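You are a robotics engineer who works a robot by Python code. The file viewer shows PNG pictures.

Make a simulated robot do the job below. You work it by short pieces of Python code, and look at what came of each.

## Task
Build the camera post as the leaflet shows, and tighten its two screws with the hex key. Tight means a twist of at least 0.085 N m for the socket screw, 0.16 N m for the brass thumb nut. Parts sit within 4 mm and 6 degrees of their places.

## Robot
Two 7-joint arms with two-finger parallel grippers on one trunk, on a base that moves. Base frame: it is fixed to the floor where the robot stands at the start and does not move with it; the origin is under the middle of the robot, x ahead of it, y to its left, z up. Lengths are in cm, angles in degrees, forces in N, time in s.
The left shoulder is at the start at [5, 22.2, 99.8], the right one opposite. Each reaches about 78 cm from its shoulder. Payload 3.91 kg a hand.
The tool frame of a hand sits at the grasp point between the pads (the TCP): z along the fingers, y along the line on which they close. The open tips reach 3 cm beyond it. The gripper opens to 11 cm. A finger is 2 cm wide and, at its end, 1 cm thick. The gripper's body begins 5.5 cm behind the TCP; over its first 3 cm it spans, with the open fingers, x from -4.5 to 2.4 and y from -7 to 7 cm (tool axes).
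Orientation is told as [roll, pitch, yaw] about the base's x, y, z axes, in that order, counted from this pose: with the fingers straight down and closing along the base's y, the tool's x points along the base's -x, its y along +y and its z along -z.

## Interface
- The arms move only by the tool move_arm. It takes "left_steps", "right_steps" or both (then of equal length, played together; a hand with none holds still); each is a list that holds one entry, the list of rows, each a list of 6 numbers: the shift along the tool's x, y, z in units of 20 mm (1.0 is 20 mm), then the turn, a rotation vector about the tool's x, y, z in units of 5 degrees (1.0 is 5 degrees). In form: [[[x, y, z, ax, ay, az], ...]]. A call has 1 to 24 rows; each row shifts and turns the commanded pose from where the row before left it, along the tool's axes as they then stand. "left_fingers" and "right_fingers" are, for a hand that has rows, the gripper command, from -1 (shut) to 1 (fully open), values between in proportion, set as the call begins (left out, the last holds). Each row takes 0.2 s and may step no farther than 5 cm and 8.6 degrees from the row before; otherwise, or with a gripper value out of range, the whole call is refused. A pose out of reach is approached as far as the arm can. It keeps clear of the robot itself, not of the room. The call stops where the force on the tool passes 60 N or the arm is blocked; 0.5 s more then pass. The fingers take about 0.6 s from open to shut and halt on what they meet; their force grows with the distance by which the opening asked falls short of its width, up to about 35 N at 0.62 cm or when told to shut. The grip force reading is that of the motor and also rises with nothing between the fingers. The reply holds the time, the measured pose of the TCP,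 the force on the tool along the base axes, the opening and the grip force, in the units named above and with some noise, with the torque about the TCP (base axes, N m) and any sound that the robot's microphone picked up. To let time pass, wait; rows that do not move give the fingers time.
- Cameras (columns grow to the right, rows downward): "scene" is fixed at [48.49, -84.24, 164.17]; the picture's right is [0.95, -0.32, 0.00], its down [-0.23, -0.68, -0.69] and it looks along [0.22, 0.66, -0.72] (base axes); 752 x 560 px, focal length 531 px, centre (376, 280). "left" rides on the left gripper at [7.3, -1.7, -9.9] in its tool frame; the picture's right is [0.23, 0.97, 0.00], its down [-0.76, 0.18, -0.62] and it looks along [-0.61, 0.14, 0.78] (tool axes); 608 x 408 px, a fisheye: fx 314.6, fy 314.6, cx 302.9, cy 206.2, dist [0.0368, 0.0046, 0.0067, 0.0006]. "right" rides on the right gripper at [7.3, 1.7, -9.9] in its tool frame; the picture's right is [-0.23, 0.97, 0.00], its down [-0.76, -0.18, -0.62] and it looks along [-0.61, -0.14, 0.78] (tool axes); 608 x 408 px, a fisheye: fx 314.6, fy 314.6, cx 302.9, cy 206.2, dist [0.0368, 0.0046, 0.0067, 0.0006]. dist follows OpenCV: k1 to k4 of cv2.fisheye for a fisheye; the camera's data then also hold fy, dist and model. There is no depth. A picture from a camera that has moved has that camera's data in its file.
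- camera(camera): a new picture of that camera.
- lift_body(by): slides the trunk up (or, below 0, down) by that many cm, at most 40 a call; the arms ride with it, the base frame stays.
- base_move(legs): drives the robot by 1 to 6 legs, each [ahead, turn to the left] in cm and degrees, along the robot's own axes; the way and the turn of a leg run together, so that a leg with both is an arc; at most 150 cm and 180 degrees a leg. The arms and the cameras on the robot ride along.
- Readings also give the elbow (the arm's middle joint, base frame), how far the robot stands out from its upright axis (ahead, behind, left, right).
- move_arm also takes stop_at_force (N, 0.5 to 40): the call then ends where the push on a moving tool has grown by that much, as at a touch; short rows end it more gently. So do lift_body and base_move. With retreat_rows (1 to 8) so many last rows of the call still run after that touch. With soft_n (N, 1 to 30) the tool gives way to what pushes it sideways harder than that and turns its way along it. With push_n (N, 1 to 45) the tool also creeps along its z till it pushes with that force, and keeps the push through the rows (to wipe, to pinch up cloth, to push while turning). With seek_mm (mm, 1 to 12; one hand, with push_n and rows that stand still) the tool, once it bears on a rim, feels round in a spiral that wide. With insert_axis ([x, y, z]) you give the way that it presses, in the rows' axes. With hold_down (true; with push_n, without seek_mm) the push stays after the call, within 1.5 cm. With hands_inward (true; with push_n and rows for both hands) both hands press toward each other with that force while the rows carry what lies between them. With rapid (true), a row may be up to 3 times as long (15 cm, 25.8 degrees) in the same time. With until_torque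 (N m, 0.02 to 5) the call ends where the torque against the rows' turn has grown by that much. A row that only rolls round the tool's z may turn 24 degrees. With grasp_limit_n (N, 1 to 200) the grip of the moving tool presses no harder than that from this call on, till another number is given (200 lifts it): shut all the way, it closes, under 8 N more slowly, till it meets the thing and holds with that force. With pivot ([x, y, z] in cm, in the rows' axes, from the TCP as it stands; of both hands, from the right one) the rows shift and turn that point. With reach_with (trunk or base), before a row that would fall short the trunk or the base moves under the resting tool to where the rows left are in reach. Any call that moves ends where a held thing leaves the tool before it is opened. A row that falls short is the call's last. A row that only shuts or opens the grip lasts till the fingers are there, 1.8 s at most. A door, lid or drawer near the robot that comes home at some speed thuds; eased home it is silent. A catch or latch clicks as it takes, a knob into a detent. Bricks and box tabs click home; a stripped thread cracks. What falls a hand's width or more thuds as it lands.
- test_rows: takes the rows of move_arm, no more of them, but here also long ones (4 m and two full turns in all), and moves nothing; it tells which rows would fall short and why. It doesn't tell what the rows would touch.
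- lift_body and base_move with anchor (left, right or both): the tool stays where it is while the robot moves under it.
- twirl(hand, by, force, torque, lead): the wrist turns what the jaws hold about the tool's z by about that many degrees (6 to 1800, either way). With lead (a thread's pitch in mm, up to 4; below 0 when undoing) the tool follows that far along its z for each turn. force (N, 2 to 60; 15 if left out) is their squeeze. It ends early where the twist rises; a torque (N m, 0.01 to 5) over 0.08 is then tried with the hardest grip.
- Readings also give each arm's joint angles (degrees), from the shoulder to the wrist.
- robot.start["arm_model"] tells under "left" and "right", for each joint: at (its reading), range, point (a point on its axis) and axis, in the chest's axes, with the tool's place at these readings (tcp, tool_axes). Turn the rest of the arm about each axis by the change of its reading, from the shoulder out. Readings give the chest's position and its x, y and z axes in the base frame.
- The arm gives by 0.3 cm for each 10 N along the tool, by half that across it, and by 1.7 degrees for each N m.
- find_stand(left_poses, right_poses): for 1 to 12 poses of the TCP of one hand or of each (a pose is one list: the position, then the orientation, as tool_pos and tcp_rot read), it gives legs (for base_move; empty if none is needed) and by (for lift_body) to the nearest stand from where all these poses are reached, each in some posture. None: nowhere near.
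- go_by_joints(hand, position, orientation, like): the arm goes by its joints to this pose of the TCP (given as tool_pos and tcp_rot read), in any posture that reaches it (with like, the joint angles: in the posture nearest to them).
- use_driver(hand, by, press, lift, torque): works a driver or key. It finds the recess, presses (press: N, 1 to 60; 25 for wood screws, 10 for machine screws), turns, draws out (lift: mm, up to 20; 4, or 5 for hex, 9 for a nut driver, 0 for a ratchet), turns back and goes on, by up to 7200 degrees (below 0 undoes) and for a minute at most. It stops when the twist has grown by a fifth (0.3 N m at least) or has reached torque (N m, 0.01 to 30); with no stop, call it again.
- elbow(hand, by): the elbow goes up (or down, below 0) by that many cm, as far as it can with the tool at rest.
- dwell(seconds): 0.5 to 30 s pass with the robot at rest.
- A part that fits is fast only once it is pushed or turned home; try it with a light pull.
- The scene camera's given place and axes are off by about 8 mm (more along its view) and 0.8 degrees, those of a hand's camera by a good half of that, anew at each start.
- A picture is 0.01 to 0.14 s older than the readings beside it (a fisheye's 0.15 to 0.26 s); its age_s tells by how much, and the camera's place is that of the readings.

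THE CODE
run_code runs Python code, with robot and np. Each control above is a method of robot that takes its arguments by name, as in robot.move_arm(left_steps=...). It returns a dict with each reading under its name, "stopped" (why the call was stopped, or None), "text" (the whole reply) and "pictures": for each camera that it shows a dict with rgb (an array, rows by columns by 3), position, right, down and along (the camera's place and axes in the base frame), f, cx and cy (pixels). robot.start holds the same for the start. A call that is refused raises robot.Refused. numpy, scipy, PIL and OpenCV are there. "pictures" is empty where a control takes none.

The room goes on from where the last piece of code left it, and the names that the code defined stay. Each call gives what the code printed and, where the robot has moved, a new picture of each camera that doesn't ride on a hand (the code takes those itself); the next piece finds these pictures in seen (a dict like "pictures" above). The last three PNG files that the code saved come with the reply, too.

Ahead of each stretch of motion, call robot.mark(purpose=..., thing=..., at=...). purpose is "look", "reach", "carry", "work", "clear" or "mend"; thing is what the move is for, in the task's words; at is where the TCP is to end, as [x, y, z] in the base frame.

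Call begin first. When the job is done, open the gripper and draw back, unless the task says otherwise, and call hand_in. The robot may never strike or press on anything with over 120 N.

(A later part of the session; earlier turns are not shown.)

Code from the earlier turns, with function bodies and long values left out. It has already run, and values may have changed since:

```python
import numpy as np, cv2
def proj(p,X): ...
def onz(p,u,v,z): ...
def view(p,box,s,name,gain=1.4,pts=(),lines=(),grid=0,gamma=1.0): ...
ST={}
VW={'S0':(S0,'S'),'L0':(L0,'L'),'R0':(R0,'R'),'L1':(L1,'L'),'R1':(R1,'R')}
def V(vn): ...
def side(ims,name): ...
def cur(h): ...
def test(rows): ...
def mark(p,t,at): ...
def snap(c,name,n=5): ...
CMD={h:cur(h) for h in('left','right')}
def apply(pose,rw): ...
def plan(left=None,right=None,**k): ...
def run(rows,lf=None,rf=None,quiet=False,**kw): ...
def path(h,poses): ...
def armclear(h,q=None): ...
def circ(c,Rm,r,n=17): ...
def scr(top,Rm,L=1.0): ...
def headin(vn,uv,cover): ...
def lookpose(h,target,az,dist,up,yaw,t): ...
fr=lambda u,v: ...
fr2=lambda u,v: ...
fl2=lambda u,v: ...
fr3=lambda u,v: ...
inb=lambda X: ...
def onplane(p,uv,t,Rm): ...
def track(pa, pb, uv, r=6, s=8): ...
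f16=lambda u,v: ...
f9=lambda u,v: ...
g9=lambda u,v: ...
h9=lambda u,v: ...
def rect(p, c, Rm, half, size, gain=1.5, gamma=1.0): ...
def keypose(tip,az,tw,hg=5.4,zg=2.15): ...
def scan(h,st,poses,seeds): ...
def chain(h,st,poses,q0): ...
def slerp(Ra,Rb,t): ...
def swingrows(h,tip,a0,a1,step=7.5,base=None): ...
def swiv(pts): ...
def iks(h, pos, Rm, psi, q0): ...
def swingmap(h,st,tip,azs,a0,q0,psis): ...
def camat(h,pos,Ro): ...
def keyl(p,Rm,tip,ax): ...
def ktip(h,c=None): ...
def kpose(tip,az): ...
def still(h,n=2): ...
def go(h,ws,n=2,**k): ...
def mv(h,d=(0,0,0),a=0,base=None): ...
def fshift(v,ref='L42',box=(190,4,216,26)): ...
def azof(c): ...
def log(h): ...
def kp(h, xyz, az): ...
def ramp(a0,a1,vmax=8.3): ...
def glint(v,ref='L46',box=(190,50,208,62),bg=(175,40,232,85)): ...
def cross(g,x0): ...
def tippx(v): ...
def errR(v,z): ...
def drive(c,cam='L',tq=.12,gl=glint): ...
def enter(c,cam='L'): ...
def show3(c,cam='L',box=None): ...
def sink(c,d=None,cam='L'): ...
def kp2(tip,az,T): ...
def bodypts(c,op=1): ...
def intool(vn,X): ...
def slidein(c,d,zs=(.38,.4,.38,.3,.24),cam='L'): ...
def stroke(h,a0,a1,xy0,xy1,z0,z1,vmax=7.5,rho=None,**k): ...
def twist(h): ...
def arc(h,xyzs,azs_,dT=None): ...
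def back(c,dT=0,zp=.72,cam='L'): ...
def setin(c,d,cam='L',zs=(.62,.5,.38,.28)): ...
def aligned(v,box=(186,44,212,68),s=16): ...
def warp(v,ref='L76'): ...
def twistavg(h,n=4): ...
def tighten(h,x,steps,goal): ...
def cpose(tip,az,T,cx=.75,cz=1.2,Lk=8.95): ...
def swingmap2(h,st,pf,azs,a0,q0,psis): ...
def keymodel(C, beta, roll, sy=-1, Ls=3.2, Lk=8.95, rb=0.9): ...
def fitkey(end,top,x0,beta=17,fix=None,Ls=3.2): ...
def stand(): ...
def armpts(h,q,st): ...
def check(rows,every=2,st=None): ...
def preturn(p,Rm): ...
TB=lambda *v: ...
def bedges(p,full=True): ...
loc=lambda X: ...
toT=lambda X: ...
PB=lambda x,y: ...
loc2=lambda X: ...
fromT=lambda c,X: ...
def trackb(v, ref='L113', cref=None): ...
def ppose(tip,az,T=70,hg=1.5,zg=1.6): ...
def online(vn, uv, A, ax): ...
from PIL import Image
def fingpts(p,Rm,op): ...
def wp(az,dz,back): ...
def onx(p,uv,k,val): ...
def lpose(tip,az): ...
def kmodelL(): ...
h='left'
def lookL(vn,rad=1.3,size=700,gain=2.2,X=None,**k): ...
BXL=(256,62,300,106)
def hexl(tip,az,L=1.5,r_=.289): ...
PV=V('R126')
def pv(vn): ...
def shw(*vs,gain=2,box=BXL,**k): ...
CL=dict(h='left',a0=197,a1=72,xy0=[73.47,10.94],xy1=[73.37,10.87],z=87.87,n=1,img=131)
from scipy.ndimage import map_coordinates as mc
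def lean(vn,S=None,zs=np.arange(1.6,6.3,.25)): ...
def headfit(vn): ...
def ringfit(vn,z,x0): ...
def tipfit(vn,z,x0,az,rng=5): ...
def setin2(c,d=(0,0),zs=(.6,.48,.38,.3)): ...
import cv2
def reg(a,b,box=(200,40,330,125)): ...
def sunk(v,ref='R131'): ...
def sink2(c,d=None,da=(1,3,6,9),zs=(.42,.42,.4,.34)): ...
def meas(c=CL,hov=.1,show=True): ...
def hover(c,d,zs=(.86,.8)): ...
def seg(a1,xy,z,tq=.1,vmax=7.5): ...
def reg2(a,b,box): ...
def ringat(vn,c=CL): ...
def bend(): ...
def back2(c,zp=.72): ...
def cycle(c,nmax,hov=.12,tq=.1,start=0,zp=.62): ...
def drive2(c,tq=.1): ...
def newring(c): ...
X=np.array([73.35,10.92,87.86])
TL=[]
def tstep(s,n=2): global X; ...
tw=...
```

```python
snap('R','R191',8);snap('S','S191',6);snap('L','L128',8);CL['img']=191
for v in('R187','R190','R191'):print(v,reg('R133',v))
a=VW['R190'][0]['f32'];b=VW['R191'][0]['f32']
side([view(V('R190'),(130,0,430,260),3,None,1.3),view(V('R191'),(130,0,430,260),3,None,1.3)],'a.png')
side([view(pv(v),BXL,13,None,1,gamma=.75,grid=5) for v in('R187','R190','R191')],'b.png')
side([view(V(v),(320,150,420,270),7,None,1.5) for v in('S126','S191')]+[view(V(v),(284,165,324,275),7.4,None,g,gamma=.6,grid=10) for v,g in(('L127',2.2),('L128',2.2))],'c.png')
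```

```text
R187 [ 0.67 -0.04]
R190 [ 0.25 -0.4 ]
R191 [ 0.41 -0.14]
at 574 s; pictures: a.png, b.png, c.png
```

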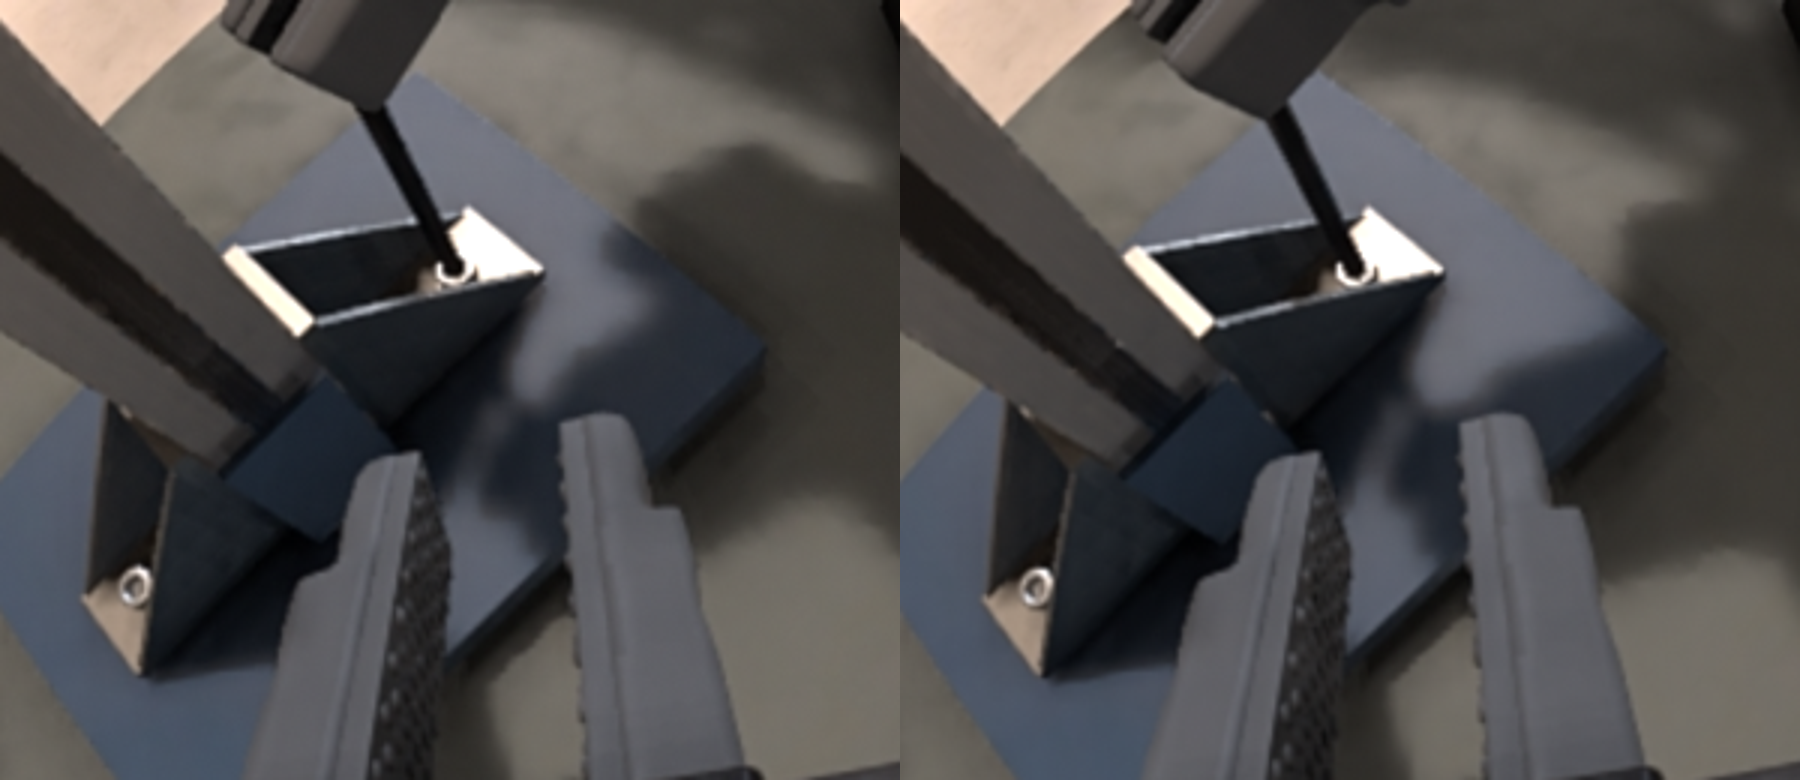

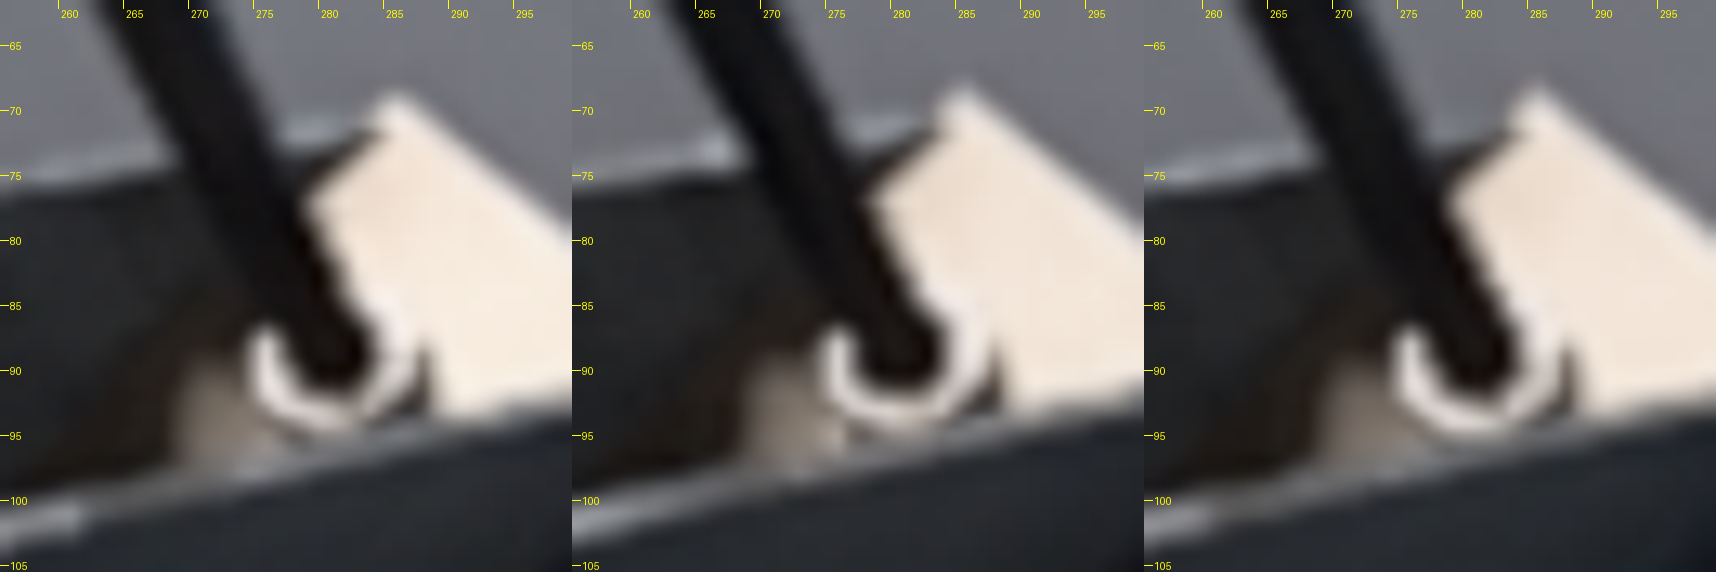

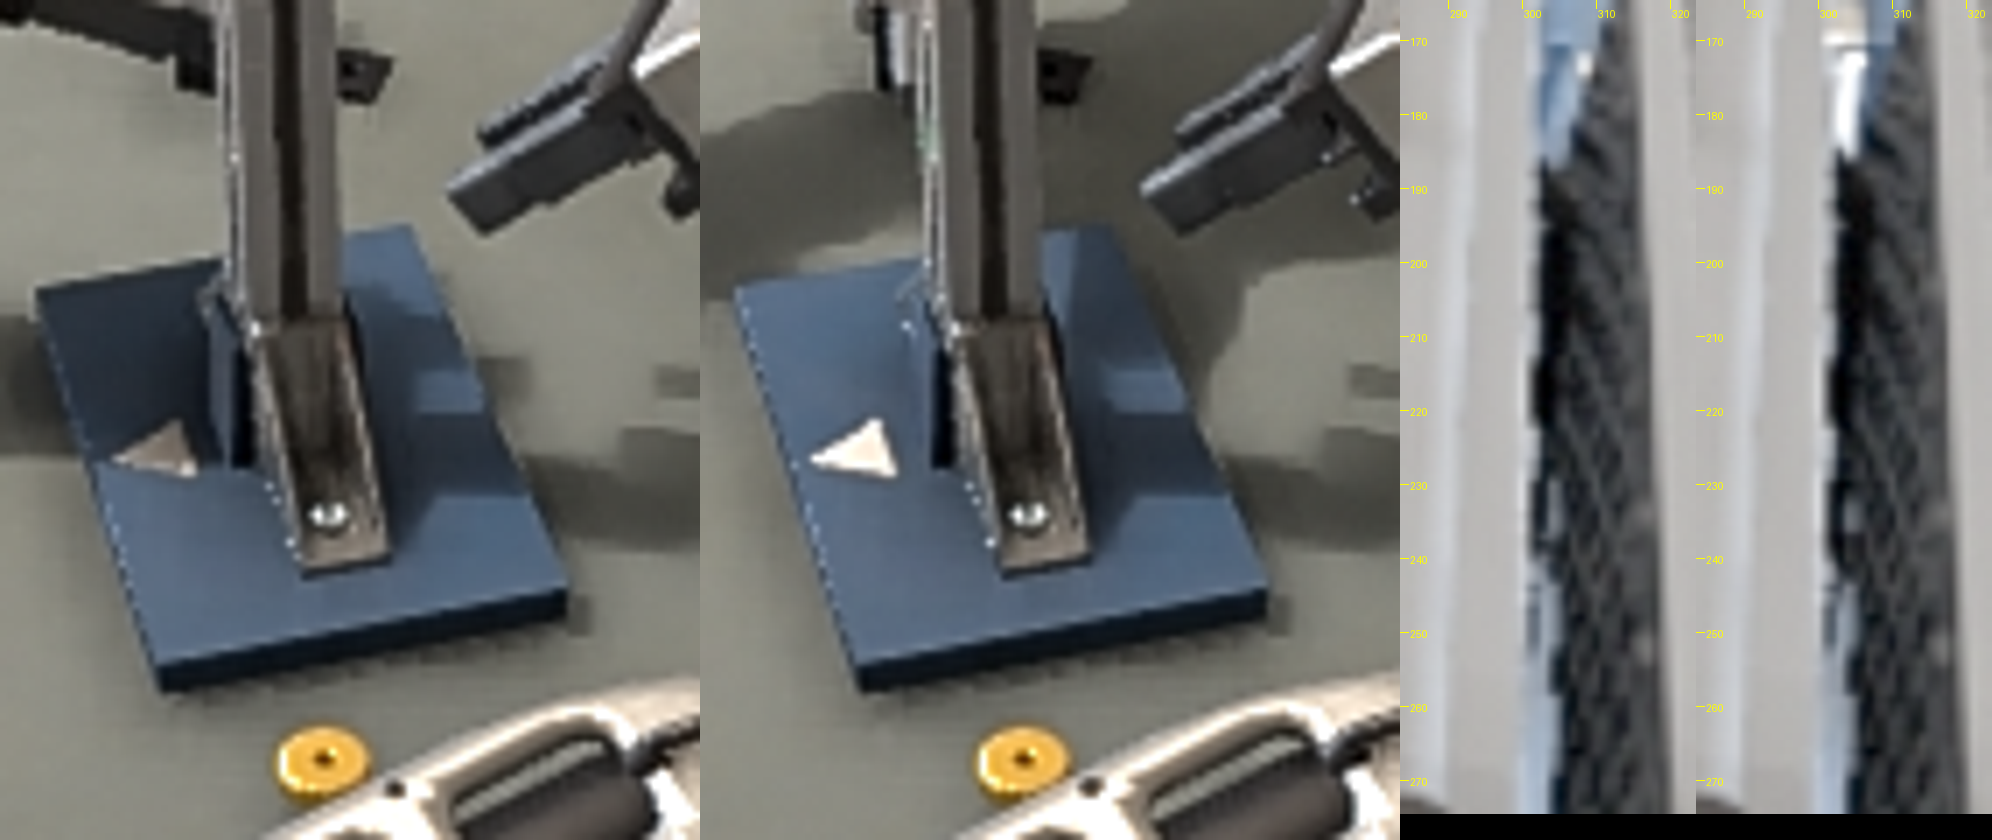

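```python
CL.update(z=87.88,uv=[280.6,88.5],zh=87.62,a0=201)
def enter2(c,hov=.14,zp=.62):
    o=meas(c,hov=hov)
    if np.linalg.norm(o)>.16:
        if np.linalg.norm(o)>.4: return 'far'
        hover(c,-o*.75,zs=(zp+.04,zp));o=meas(c,hov=hov)
        if np.linalg.norm(o)>.16: return 'far'
    d=-o*(np.linalg.norm(o)>.04)*.7
    ok=setin2(c,d,np.array((0,-.14,-.26,-.36,-.44) if np.any(d) else (-.14,-.26,-.36,-.44))+zp);meas(c,hov=0);return ok
back2(CL,zp=.66);print(enter2(CL,zp=.66))
```

```text
t 578.9 None tip [73.46 10.62 88.48] cmd [73.41 10.64 88.54] F [-0.46, 0.24, 0.12] T [-0.03, 0.03, -0.03] op 0.46 elb [39.3, 24.85, 118.15] q [139.6, 21.2, -116.8, 127.0, -126.1, 65.7, 110.4]
R192 ringfit-ring [0.06 0.  ] tip off [ 0.11 -0.04] lean (np.float64(0.45), np.float64(-0.0))
t 580.4 None tip [73.34 10.61 88.26] cmd [73.33 10.67 88.1 ] F [-0.74, -0.47, 4.3] T [0.05, -0.03, 0.04] op 0.46 elb [39.32, 24.49, 118.41] q [139.9, 20.6, -117.8, 127.4, -127.0, 65.5, 111.9]
R193 ringfit-ring [ 0.2  -0.08] tip off [ 0.15 -0.15] lean (np.float64(0.28), np.float64(-0.07))
False
at 580 s; pictures: scene, a.png
```

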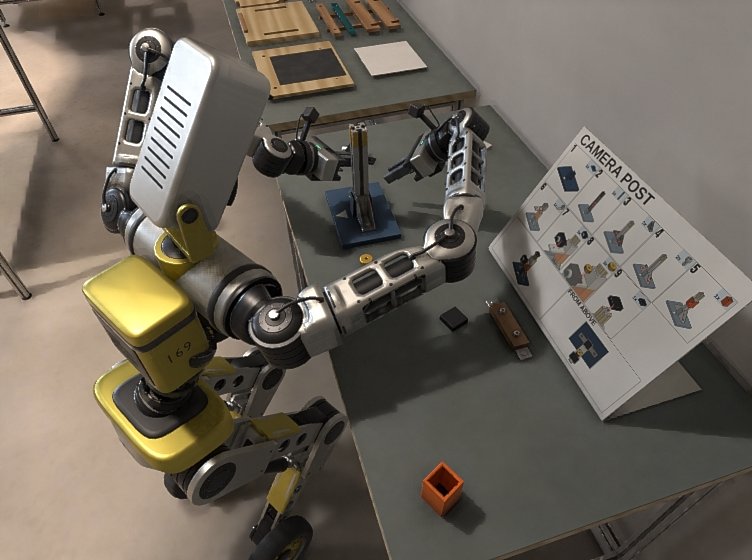

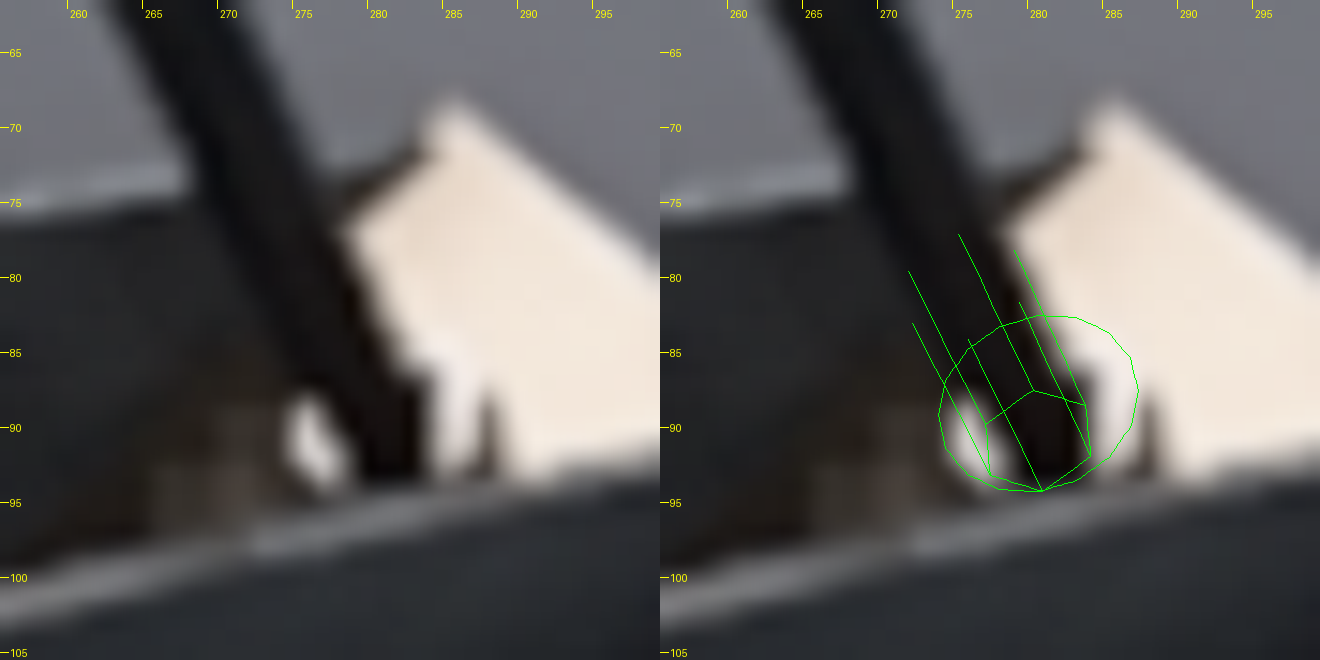

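```python
CL['uv']=[280.8,88.7]
hover(CL,np.array([-.15,.12]),zs=(.62,.66,.58));o=meas(CL,hov=.12)
```

```text
t 581.6 None tip [73.33 10.85 88.34] cmd [73.18 10.79 88.46] F [-0.21, 0.21, -0.08] T [0.02, -0.01, -0.04] op 0.46 elb [39.21, 24.81, 118.46] q [140.1, 21.1, -117.6, 127.5, -126.4, 65.3, 111.2]
R194 ringfit-ring [0.04 0.01] tip off [-0.02 -0.04] lean (np.float64(0.5), np.float64(-0.03))
at 582 s; pictures: scene, a.png
```

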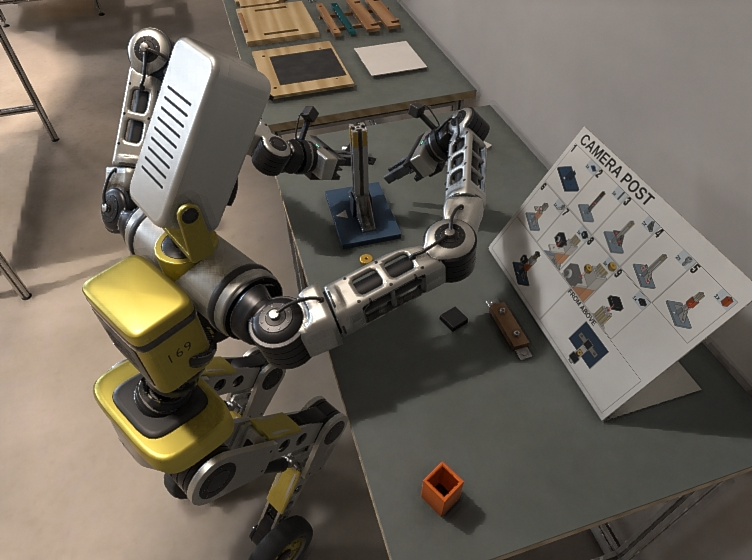

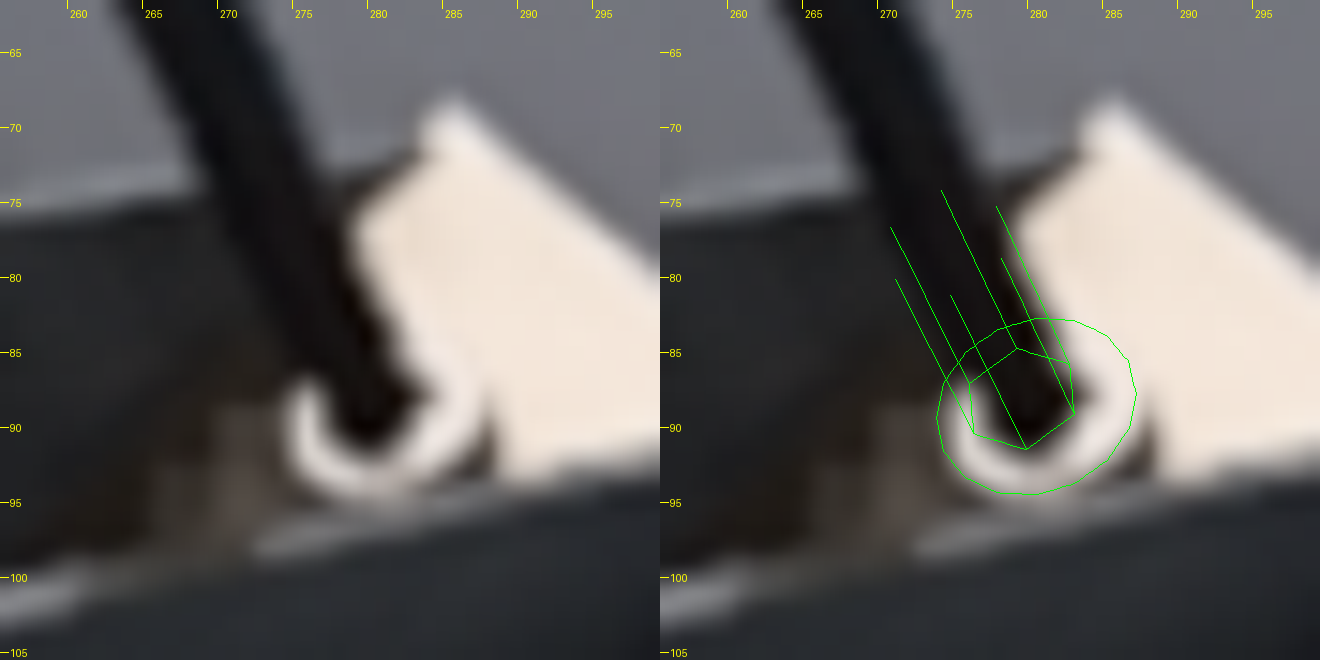

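```python
ok=setin2(CL,[.02,.03],zs=(.5,.38,.28,.18));o=meas(CL,hov=0);print(ok)
if ok:
    X=np.r_[ktip(h,CMD[h])[:2]+[.02,.0],87.82]
    a=azof(CMD[h])%360
    r=go(h,arc(h,[X+[0,0,.1]]+[X]*5,a-np.array([1.5,3.5,5.5,7.5,9.5,11.5])),n=0,until_torque=.16);print(twist(h),azof(cur(h))%360,ST[h+'_wrist_force'])
```

```text
t 582.9 None tip [73.2  10.76 87.98] cmd [73.2  10.82 88.06] F [0.69, 0.12, 0.34] T [0.01, 0.03, 0.02] op 0.46 elb [39.52, 24.68, 118.21] q [139.6, 21.1, -117.8, 128.0, -127.4, 65.7, 111.9]
R195 ringfit-ring [0.06 0.01] tip off [0.02 0.  ] lean (np.float64(0.15), np.float64(0.01))
True
t 584.8 stopped in row 6 (left hand): the torque grew by the amount asked; the commanded pose is now the measured one tip [73.22 10.77 87.89] cmd [73.22 10.77 87.89] F None T [0.0, 0.01, 0.07] op 0.46 elb [37.53, 27.44, 116.89] q [138.3, 27.6, -118.9, 130.0, -132.8, 57.6, 106.2]
0.069 190.64028070978335 [-0.7, -0.1, 0.0]
at 585 s; pictures: scene, a.png
```

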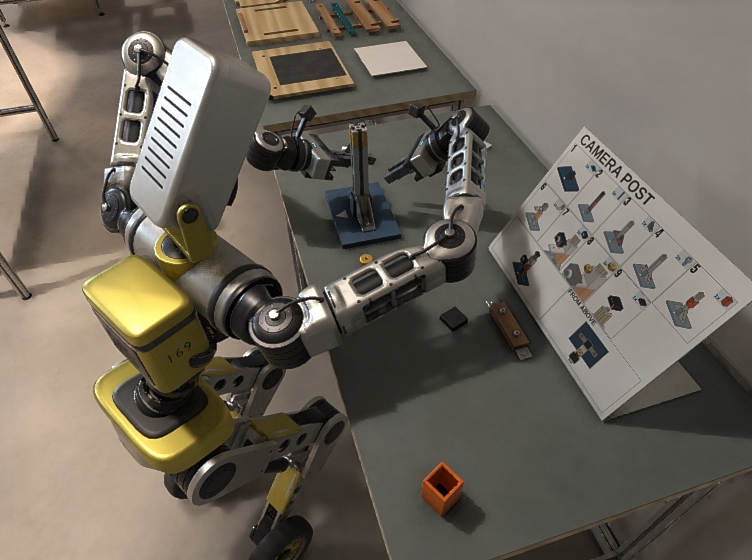

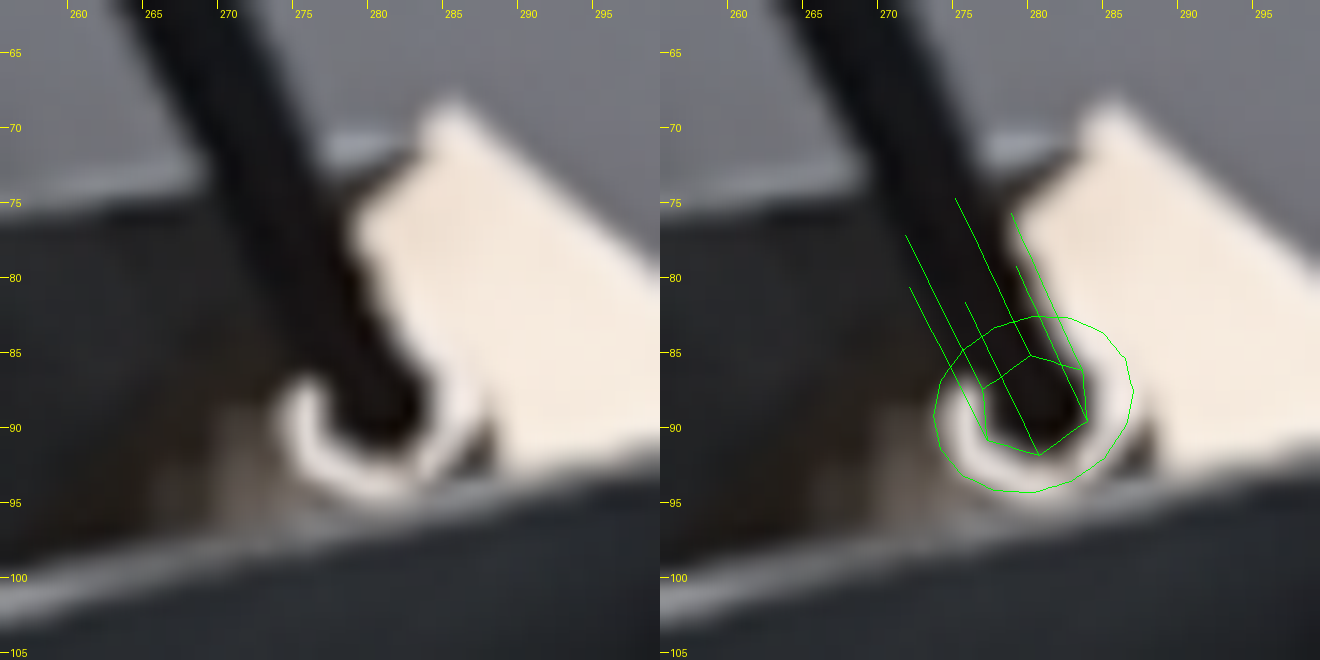

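```python
X=np.array([73.24,10.8,87.82]);a=azof(CMD[h])%360
r=go(h,arc(h,[X]*5,a-np.array([.8,1.4,2.0,2.5,3.0])),n=0,until_torque=.22);print(twist(h),azof(cur(h))%360,ST[h+'_wrist_force'])
p=robot.camera(camera='right');print([k for k in p.keys()]);print(p.get('left_ft_torque'),p.get('time'))
```

```text
t 586.4 None tip [73.33 10.86 87.84] cmd [73.24 10.8  87.82] F None T [0.01, 0.09, 0.14] op 0.46 elb [36.97, 28.24, 116.48] q [137.9, 29.5, -119.2, 130.3, -134.1, 54.8, 104.1]
0.13 188.3588407291301 [-2.4, 0.2, 3.2]
['stopped', 'text', 'taken', 'pictures']
None None
at 586 s; pictures: scene
```

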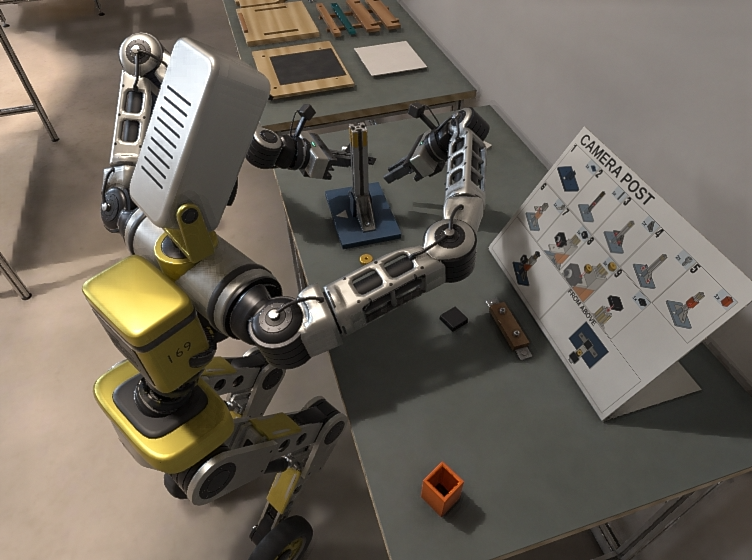

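```python
snap('R','R196',12);CL['img']=196
BXR=(152,174,196,218)
SR=onz(PV,175.0,195.2,87.58);print(SR, 'left screw by camera',onz(PV,280.6,88.7,87.58),'left cmd',[73.27,10.78])
b=CMD[h]
def kp(x,az): return arc(h,[x],[az])[0]
Wk=[kp([73.24,10.8,88.6],190),kp([73.2,10.9,90.3],190),kp([70.5,10.6,91.2],190),kp([68.2,8,91.3],192),kp([68.0,2.5,91.3],197),kp([70.0,-.2,91.2],202),kp([72.5,-.4,90.4],204.5),kp([72.65,-.3,89.2],204)]
rows=plan(left=Wk,vs=2.0);print(len(rows['left']));check(rows,2);test(rows)
c0=dict(CMD);CMD[h]=Wk[-1];r2=path(h,arc(h,[[72.65,-.3,87.85]]*5,[203,190,180,170,162]));CMD.update(c0)
test({h:rows[h]+r2[h]})
side([view(pv('R196'),BXR,18,None,1.5,gamma=.75,grid=5),view(pv('R196'),BXR,18,None,1.5,gamma=.75,grid=5,lines=circ(SR,np.eye(3),.5)+hexl(SR,203.5,0,.3))],'a.png')
```

```text
[72.79 -0.32 87.58] left screw by camera [73.35 10.73 87.58] left cmd [73.27, 10.78]
13
0 l [72. 11. 98.] elb [ 40.  33. 107.] post 1 e0.0 arms 5
2 l [ 69.  10. 101.] elb [ 39.  33. 108.] post 2 e0.0 arms 8
4 l [ 67.   8. 101.] elb [ 39.  31. 111.] post 1 e0.0 arms 10
6 l [ 66.   4. 101.] elb [ 42.  27. 115.] post 1 e0.0 arms 10
8 l [ 67.   1. 101.] elb [ 44.  21. 118.] post 2 e0.0 arms 9
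10 l [ 70.  -1. 100.] elb [ 46.  18. 118.] post 2 e0.0 arms 6
12 l [71. -1. 99.] elb [ 47.  17. 117.] post 2 e0.0 arms 5
{'left': array([ 133.,    2.,  -99.,  119., -116.,   88.,  116.])}
{'left': 13} every row is in reach
{'left': 18} every row is in reach
at 586 s; pictures: scene, a.png
```

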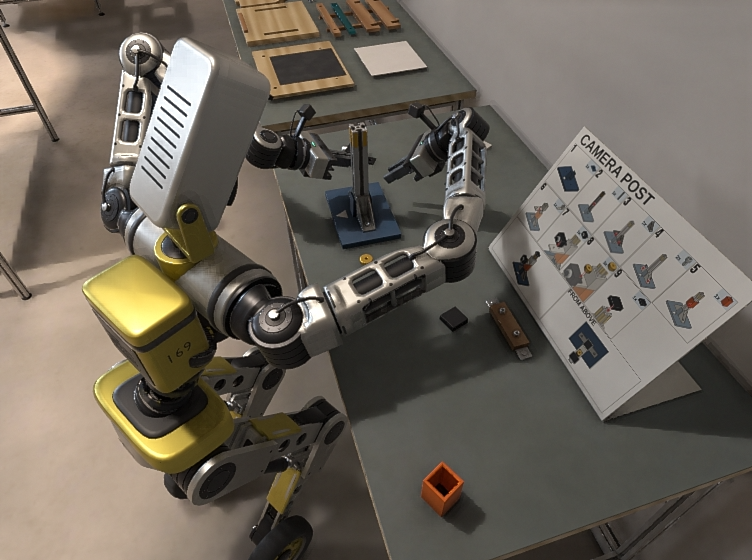

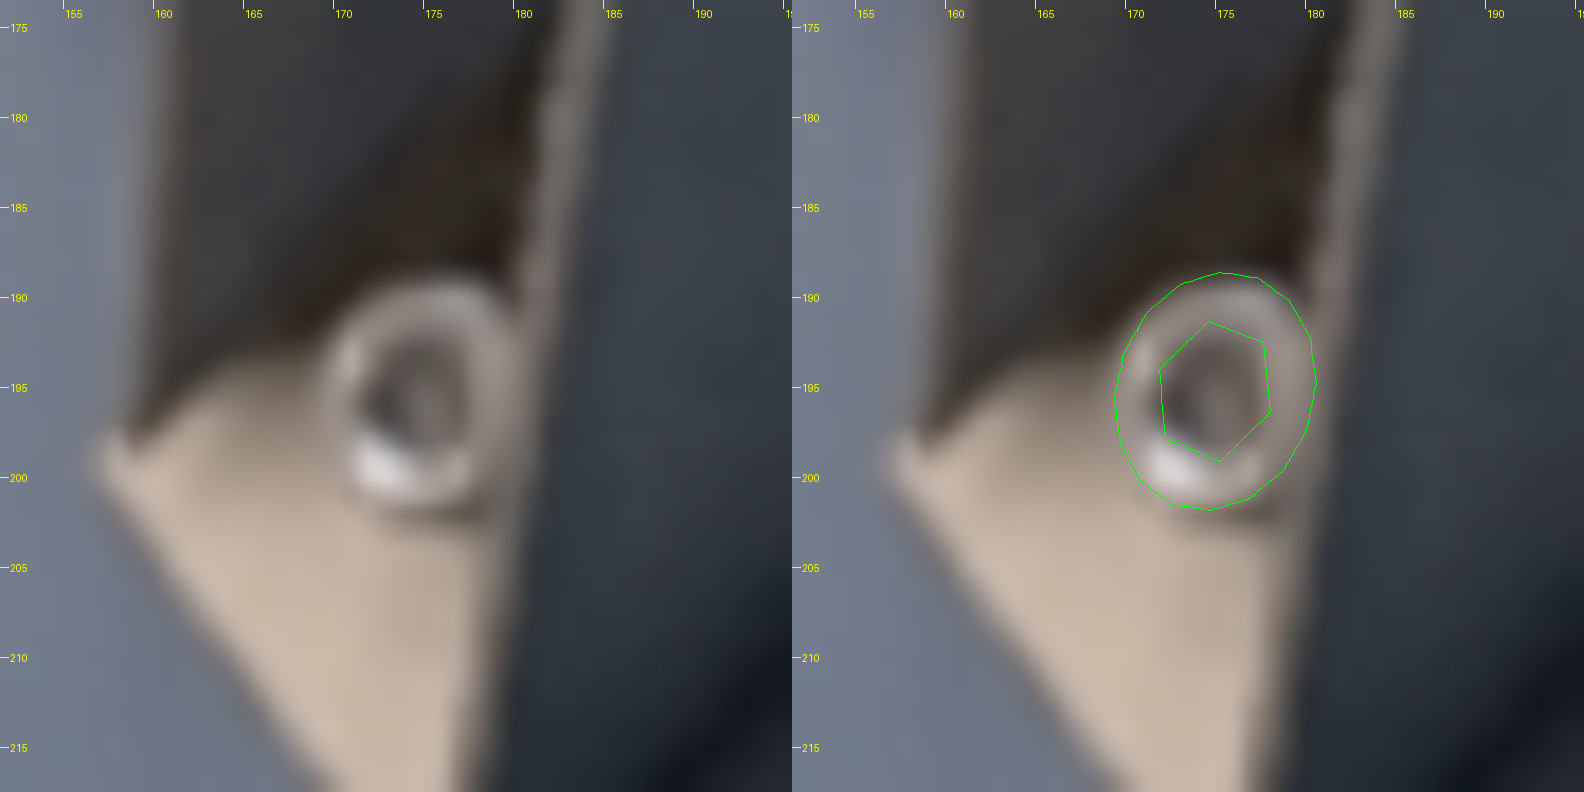

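```python
ims=[]
for v in('R196','R191','R190','R187','R130','R126'):
    ims.append(rect(pv(v),SR,np.eye(3),.8,300,1.6))
L_=[]
for v in VW:
    if v[0] in 'LR' and v[1:].isdigit() and 100<=int(v[1:])<=122:
        p=V(v);uv=proj(p,SR);dd=np.linalg.norm(p['position']-SR)
        if 10<uv[0]<598 and 10<uv[1]<398 and dd<24:L_.append((v,round(dd)))
print(L_)
o=Image.new('RGB',(1800,300*(1+(len(L_)+5)//6)))
for i,m in enumerate(ims+[rect(V(v),SR,np.eye(3),.8,300,1.8) for v,_ in L_]):o.paste(m,(i%6*300,i//6*300))
o.save('a.png')
```

```text
[('R101', 18), ('R102', 18), ('R103', 21), ('L111', 23), ('R112', 23), ('L112', 23), ('L113', 22), ('R113', 23), ('L114', 22), ('R114', 23), ('R115', 23), ('L116', 22), ('R117', 23)]
at 586 s; pictures: a.png
```

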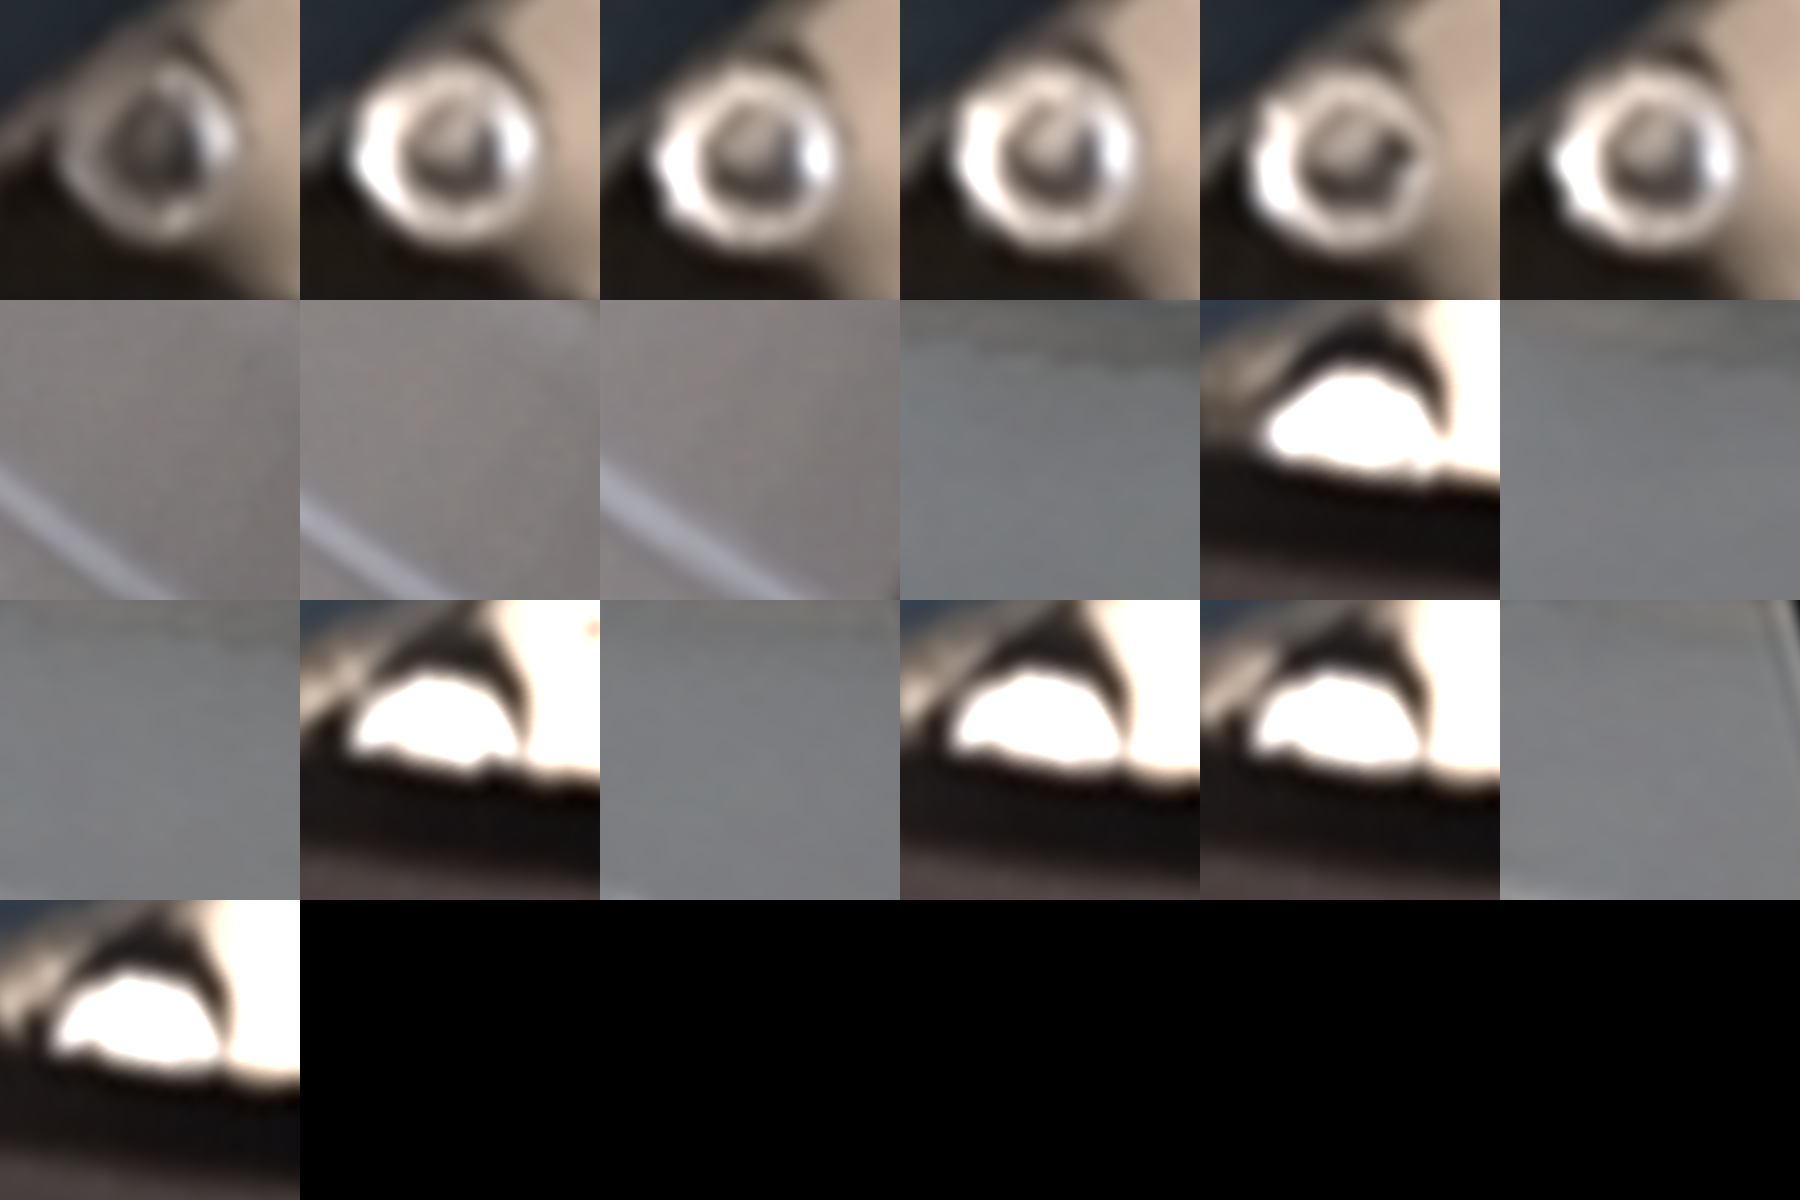

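```python
def polar(p,c,rs,n=72):
    a=np.arange(n)*2*np.pi/n;X=np.array(c)+np.array(rs)[:,None,None]*np.stack([np.cos(a),np.sin(a),0*a],-1)[None]
    return mc(p['f32'].astype(np.float32).mean(2),proj(p,X).transpose(2,0,1)[::-1],order=3),a
def cen(p,c0):
    best=np.array(c0,float)
    for st,n in((.03,3),(.01,2)):
        G=[best+st*np.array([i,j,0]) for i in range(-n,n+1) for j in range(-n,n+1)]
        sc=[]
        for q in G:
            P,_=polar(p,q,[.2,.39],36);sc.append(np.log((P[1]+10)/(P[0]+10)).mean())
        best=G[int(np.argmax(sc))]
    return best
zs=[];acc=[]
for i in range(126,197):
    v='R%d'%i
    if v not in VW:continue
    p=pv(v);c_=cen(p,SR);P,a=polar(p,c_,[.25,.28,.31]);f=np.log(P+10).mean(0);z_=(-f*np.exp(6j*a)).mean();con=np.log((polar(p,c_,[.39])[0].mean()+10)/(polar(p,c_,[.15])[0].mean()+10))
    if con>.25: zs.append(z_/con);acc.append(np.asarray(rect(p,c_,np.eye(3),.7,400,1.0),float))
zs=np.array(zs);print(len(zs),np.round(np.degrees(np.angle(zs))/6%60),np.degrees(np.angle(zs.mean()))/6%60,abs(zs.mean()),abs(zs).mean())
m=np.mean(acc,0);Image.fromarray(np.clip((m-m.min())/(m.max()-m.min())*255,0,255).astype('uint8')).resize((700,700)).save('a.png')
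```

```text
36 [ 3. 42. 40. 55. 42. 40. 39. 56. 54. 19. 25. 55. 22. 20. 33.  3. 34. 55. 55. 24. 36. 23. 47. 49.  1.  1. 12. 26. 33. 43.  8.  3.  1. 13. 32.  2.] 30.28854571634844 0.003958300421686146 0.02081716024527917
at 586 s; pictures: a.png
```

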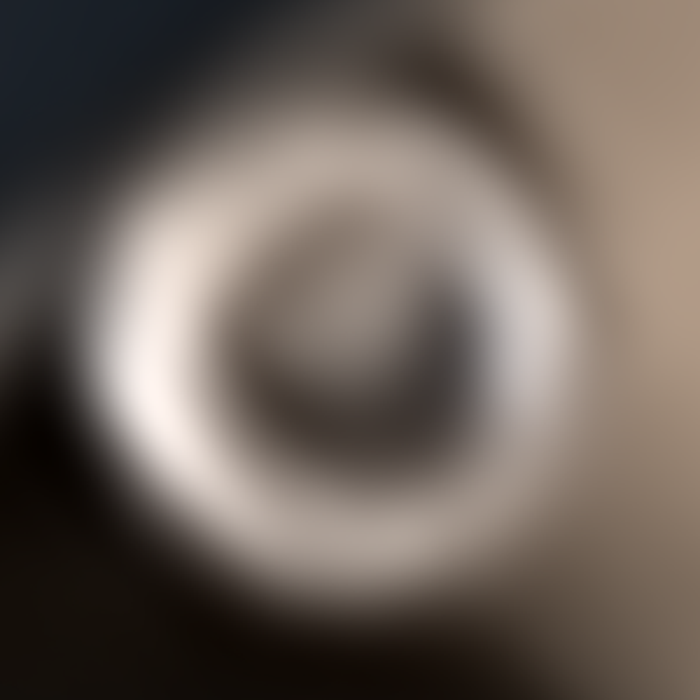

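```python
Wk=[kp([73.24,10.8,90.3],190.5),kp([70.5,10.6,91.2],190.5),kp([68.1,8,91.3],192),kp([67.9,2.5,91.3],197),kp([70.0,-.2,91.2],202),kp([72.4,-.25,90.5],206),kp([72.58,-.2,89.4],206.5)]
pre=path(h,arc(h,[[73.24,10.8,87.9],[73.24,10.8,88.6]],[190.3,190.5]))
c0=dict(CMD);CMD[h]=apply(CMD[h],pre[h]);mid=plan(left=Wk,vs=2.0);CMD[h]=Wk[-1];end=path(h,arc(h,[[72.58,-.2,z] for z in(89.0,88.75,88.62)],[205.5,204.5,203.7]));CMD.update(c0)
rows={h:pre[h]+mid[h]+end[h]+[[0.]*6]*2};print(len(rows[h]))
mark('carry','hex key',Wk[-1][0])
r=run(rows);print(ktip(h),ktip(h,CMD[h]),armclear(h))
snap('R','R197',8);snap('L','L129',3)
CR=dict(h='left',z=87.88,zh=87.58,img=197,uv=[175.0,195.2],n=0)
def regR(v):
    box=(130,150,235,245);A=[np.log(VW[q][0]['f32'].astype(np.float32).mean(2)+12)[box[1]:box[3],box[0]:box[2]] for q in('R196',v)]
    A=[x-cv2.GaussianBlur(x,(0,0),3) for x in A];M=np.ones(A[0].shape,np.uint8);M[22:56,:52]=0
    return np.round(cv2.findTransformECC(A[0],A[1],np.eye(2,3,dtype=np.float32),cv2.MOTION_TRANSLATION,(3,60,1e-5),M,1)[1][:,2],2)
def meas(c=CR,hov=.1,show=True):
    vn='R%d'%c['img'];s_=onz(PV,*(np.array(c['uv'])+regR(vn)),c['zh']);t_=tipfit(vn,s_[2]+hov,s_[:2],azof(CMD[h]),rng=6)
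    print(vn,'bg',regR(vn),'tip off',np.round(t_-s_,2)[:2])
    if show: side([view(pv(vn),BXR,15,None,1.4,gamma=.75,grid=5),view(pv(vn),BXR,15,None,1.4,gamma=.75,grid=5,lines=hexl(t_,azof(CMD[h]))+circ(s_,np.eye(3),.5))],'a.png')
    return (t_-s_)[:2]
o=meas(hov=.25);view(V('L129'),(0,0,608,408),1.6,'b.png',1.3);
```

```text
19
t 590.3 stopped: None
  left [71.01, -0.74, 97.98] [-0.1, 65.2, -156.5] F [-0.2, 0.3, 0.2] T [-0.02, 0.02, 0.04] op 0.46 gf 35.2 
    q [145.6, -1.6, -108.3, 119.6, -110.6, 74.9, 122.5] elb [43.67, 13.75, 121.26]
  err left [-0.11  0.13 -0.12] [-0.15  0.04 -0.03]
[72.46 -0.1  88.5 ] [72.58 -0.2  88.62] [33.3 21.7 10.7]
R197 bg [-0.41 -0.03] tip off [-0.03 -0.06]
at 590 s; pictures: scene, a.png, b.png
```

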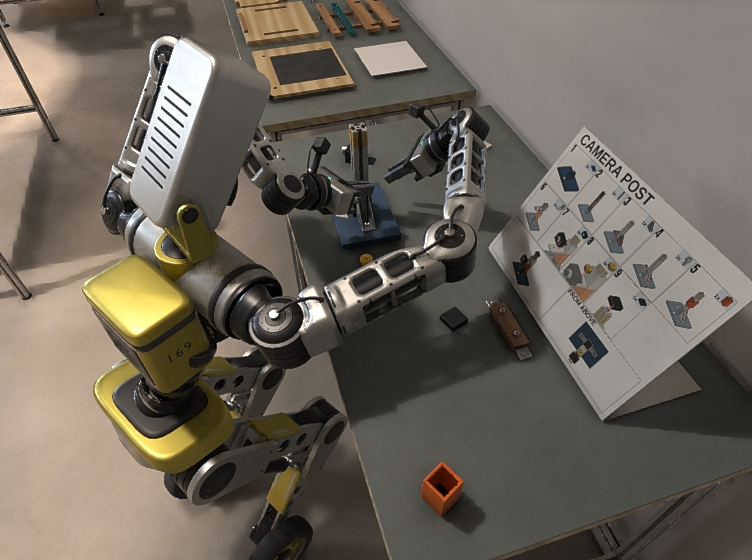

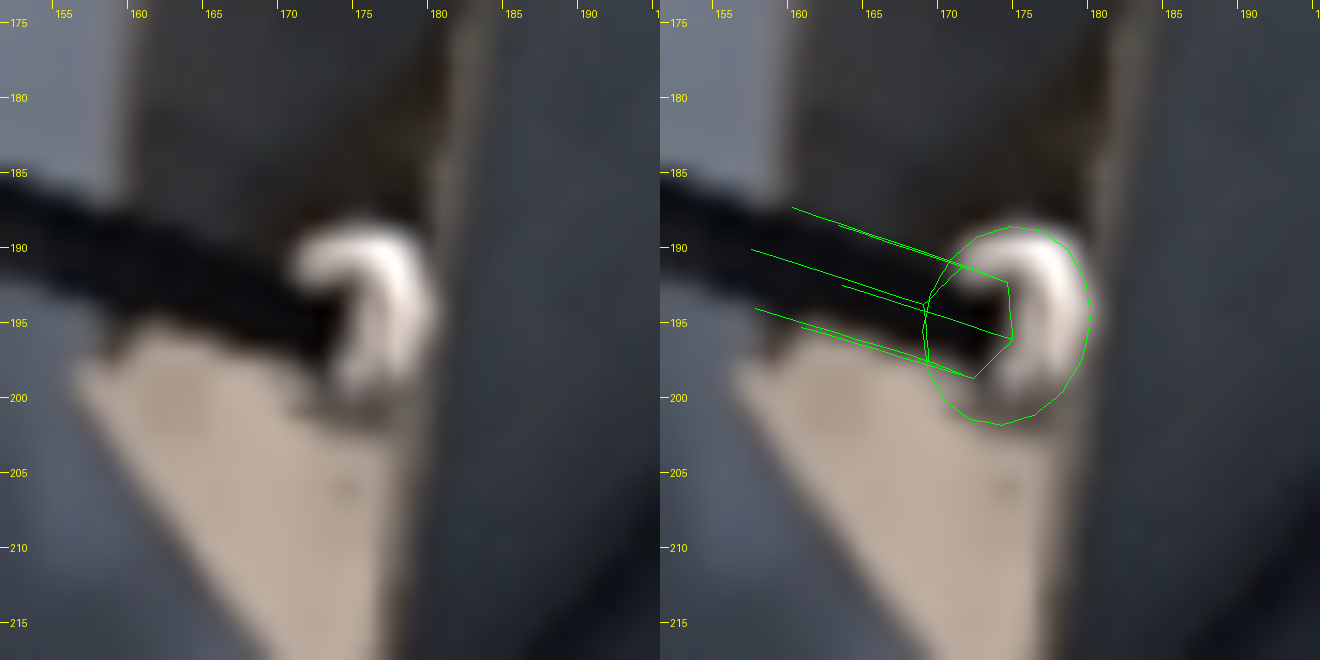

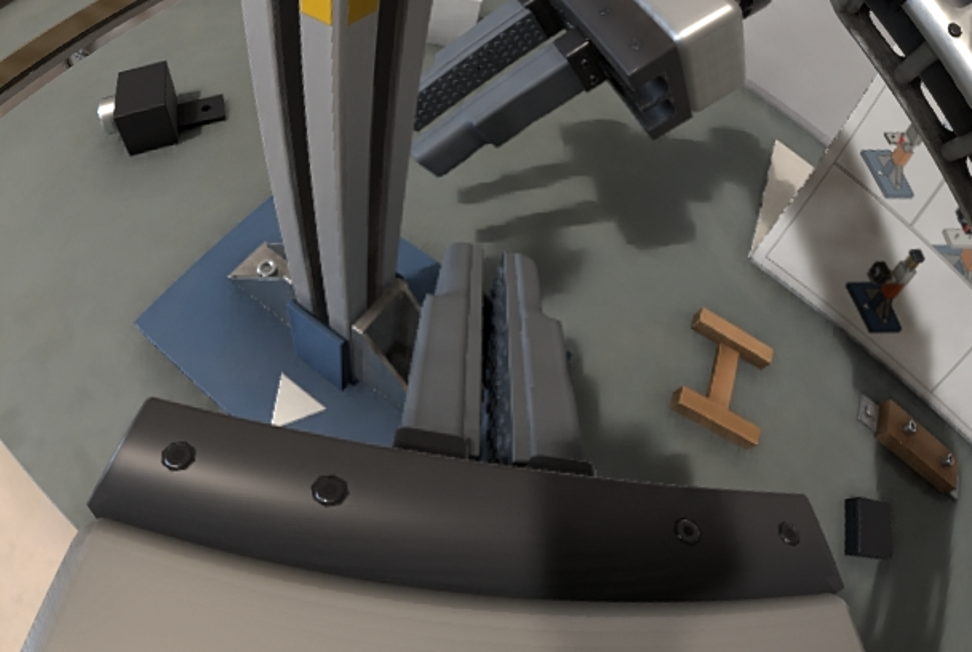

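```python
mark('work','socket screw',CMD[h][0]+[0,0,-.7])
ok=setin2(CR,[.03,.05],zs=(.66,.54,.44,.36,.29));o=meas(CR,hov=0)
```

```text
t 591.8 None tip [72.54 -0.16 88.08] cmd [72.61 -0.15 88.17] F [0.14, -0.97, 0.84] T [-0.04, -0.04, -0.01] op 0.46 elb [44.0, 13.6, 121.17] q [145.3, -1.8, -108.6, 119.9, -111.3, 75.0, 123.2]
R198 bg [-0.27 -0.12] tip off [-0.03 -0.04]
at 592 s; pictures: scene, a.png
```

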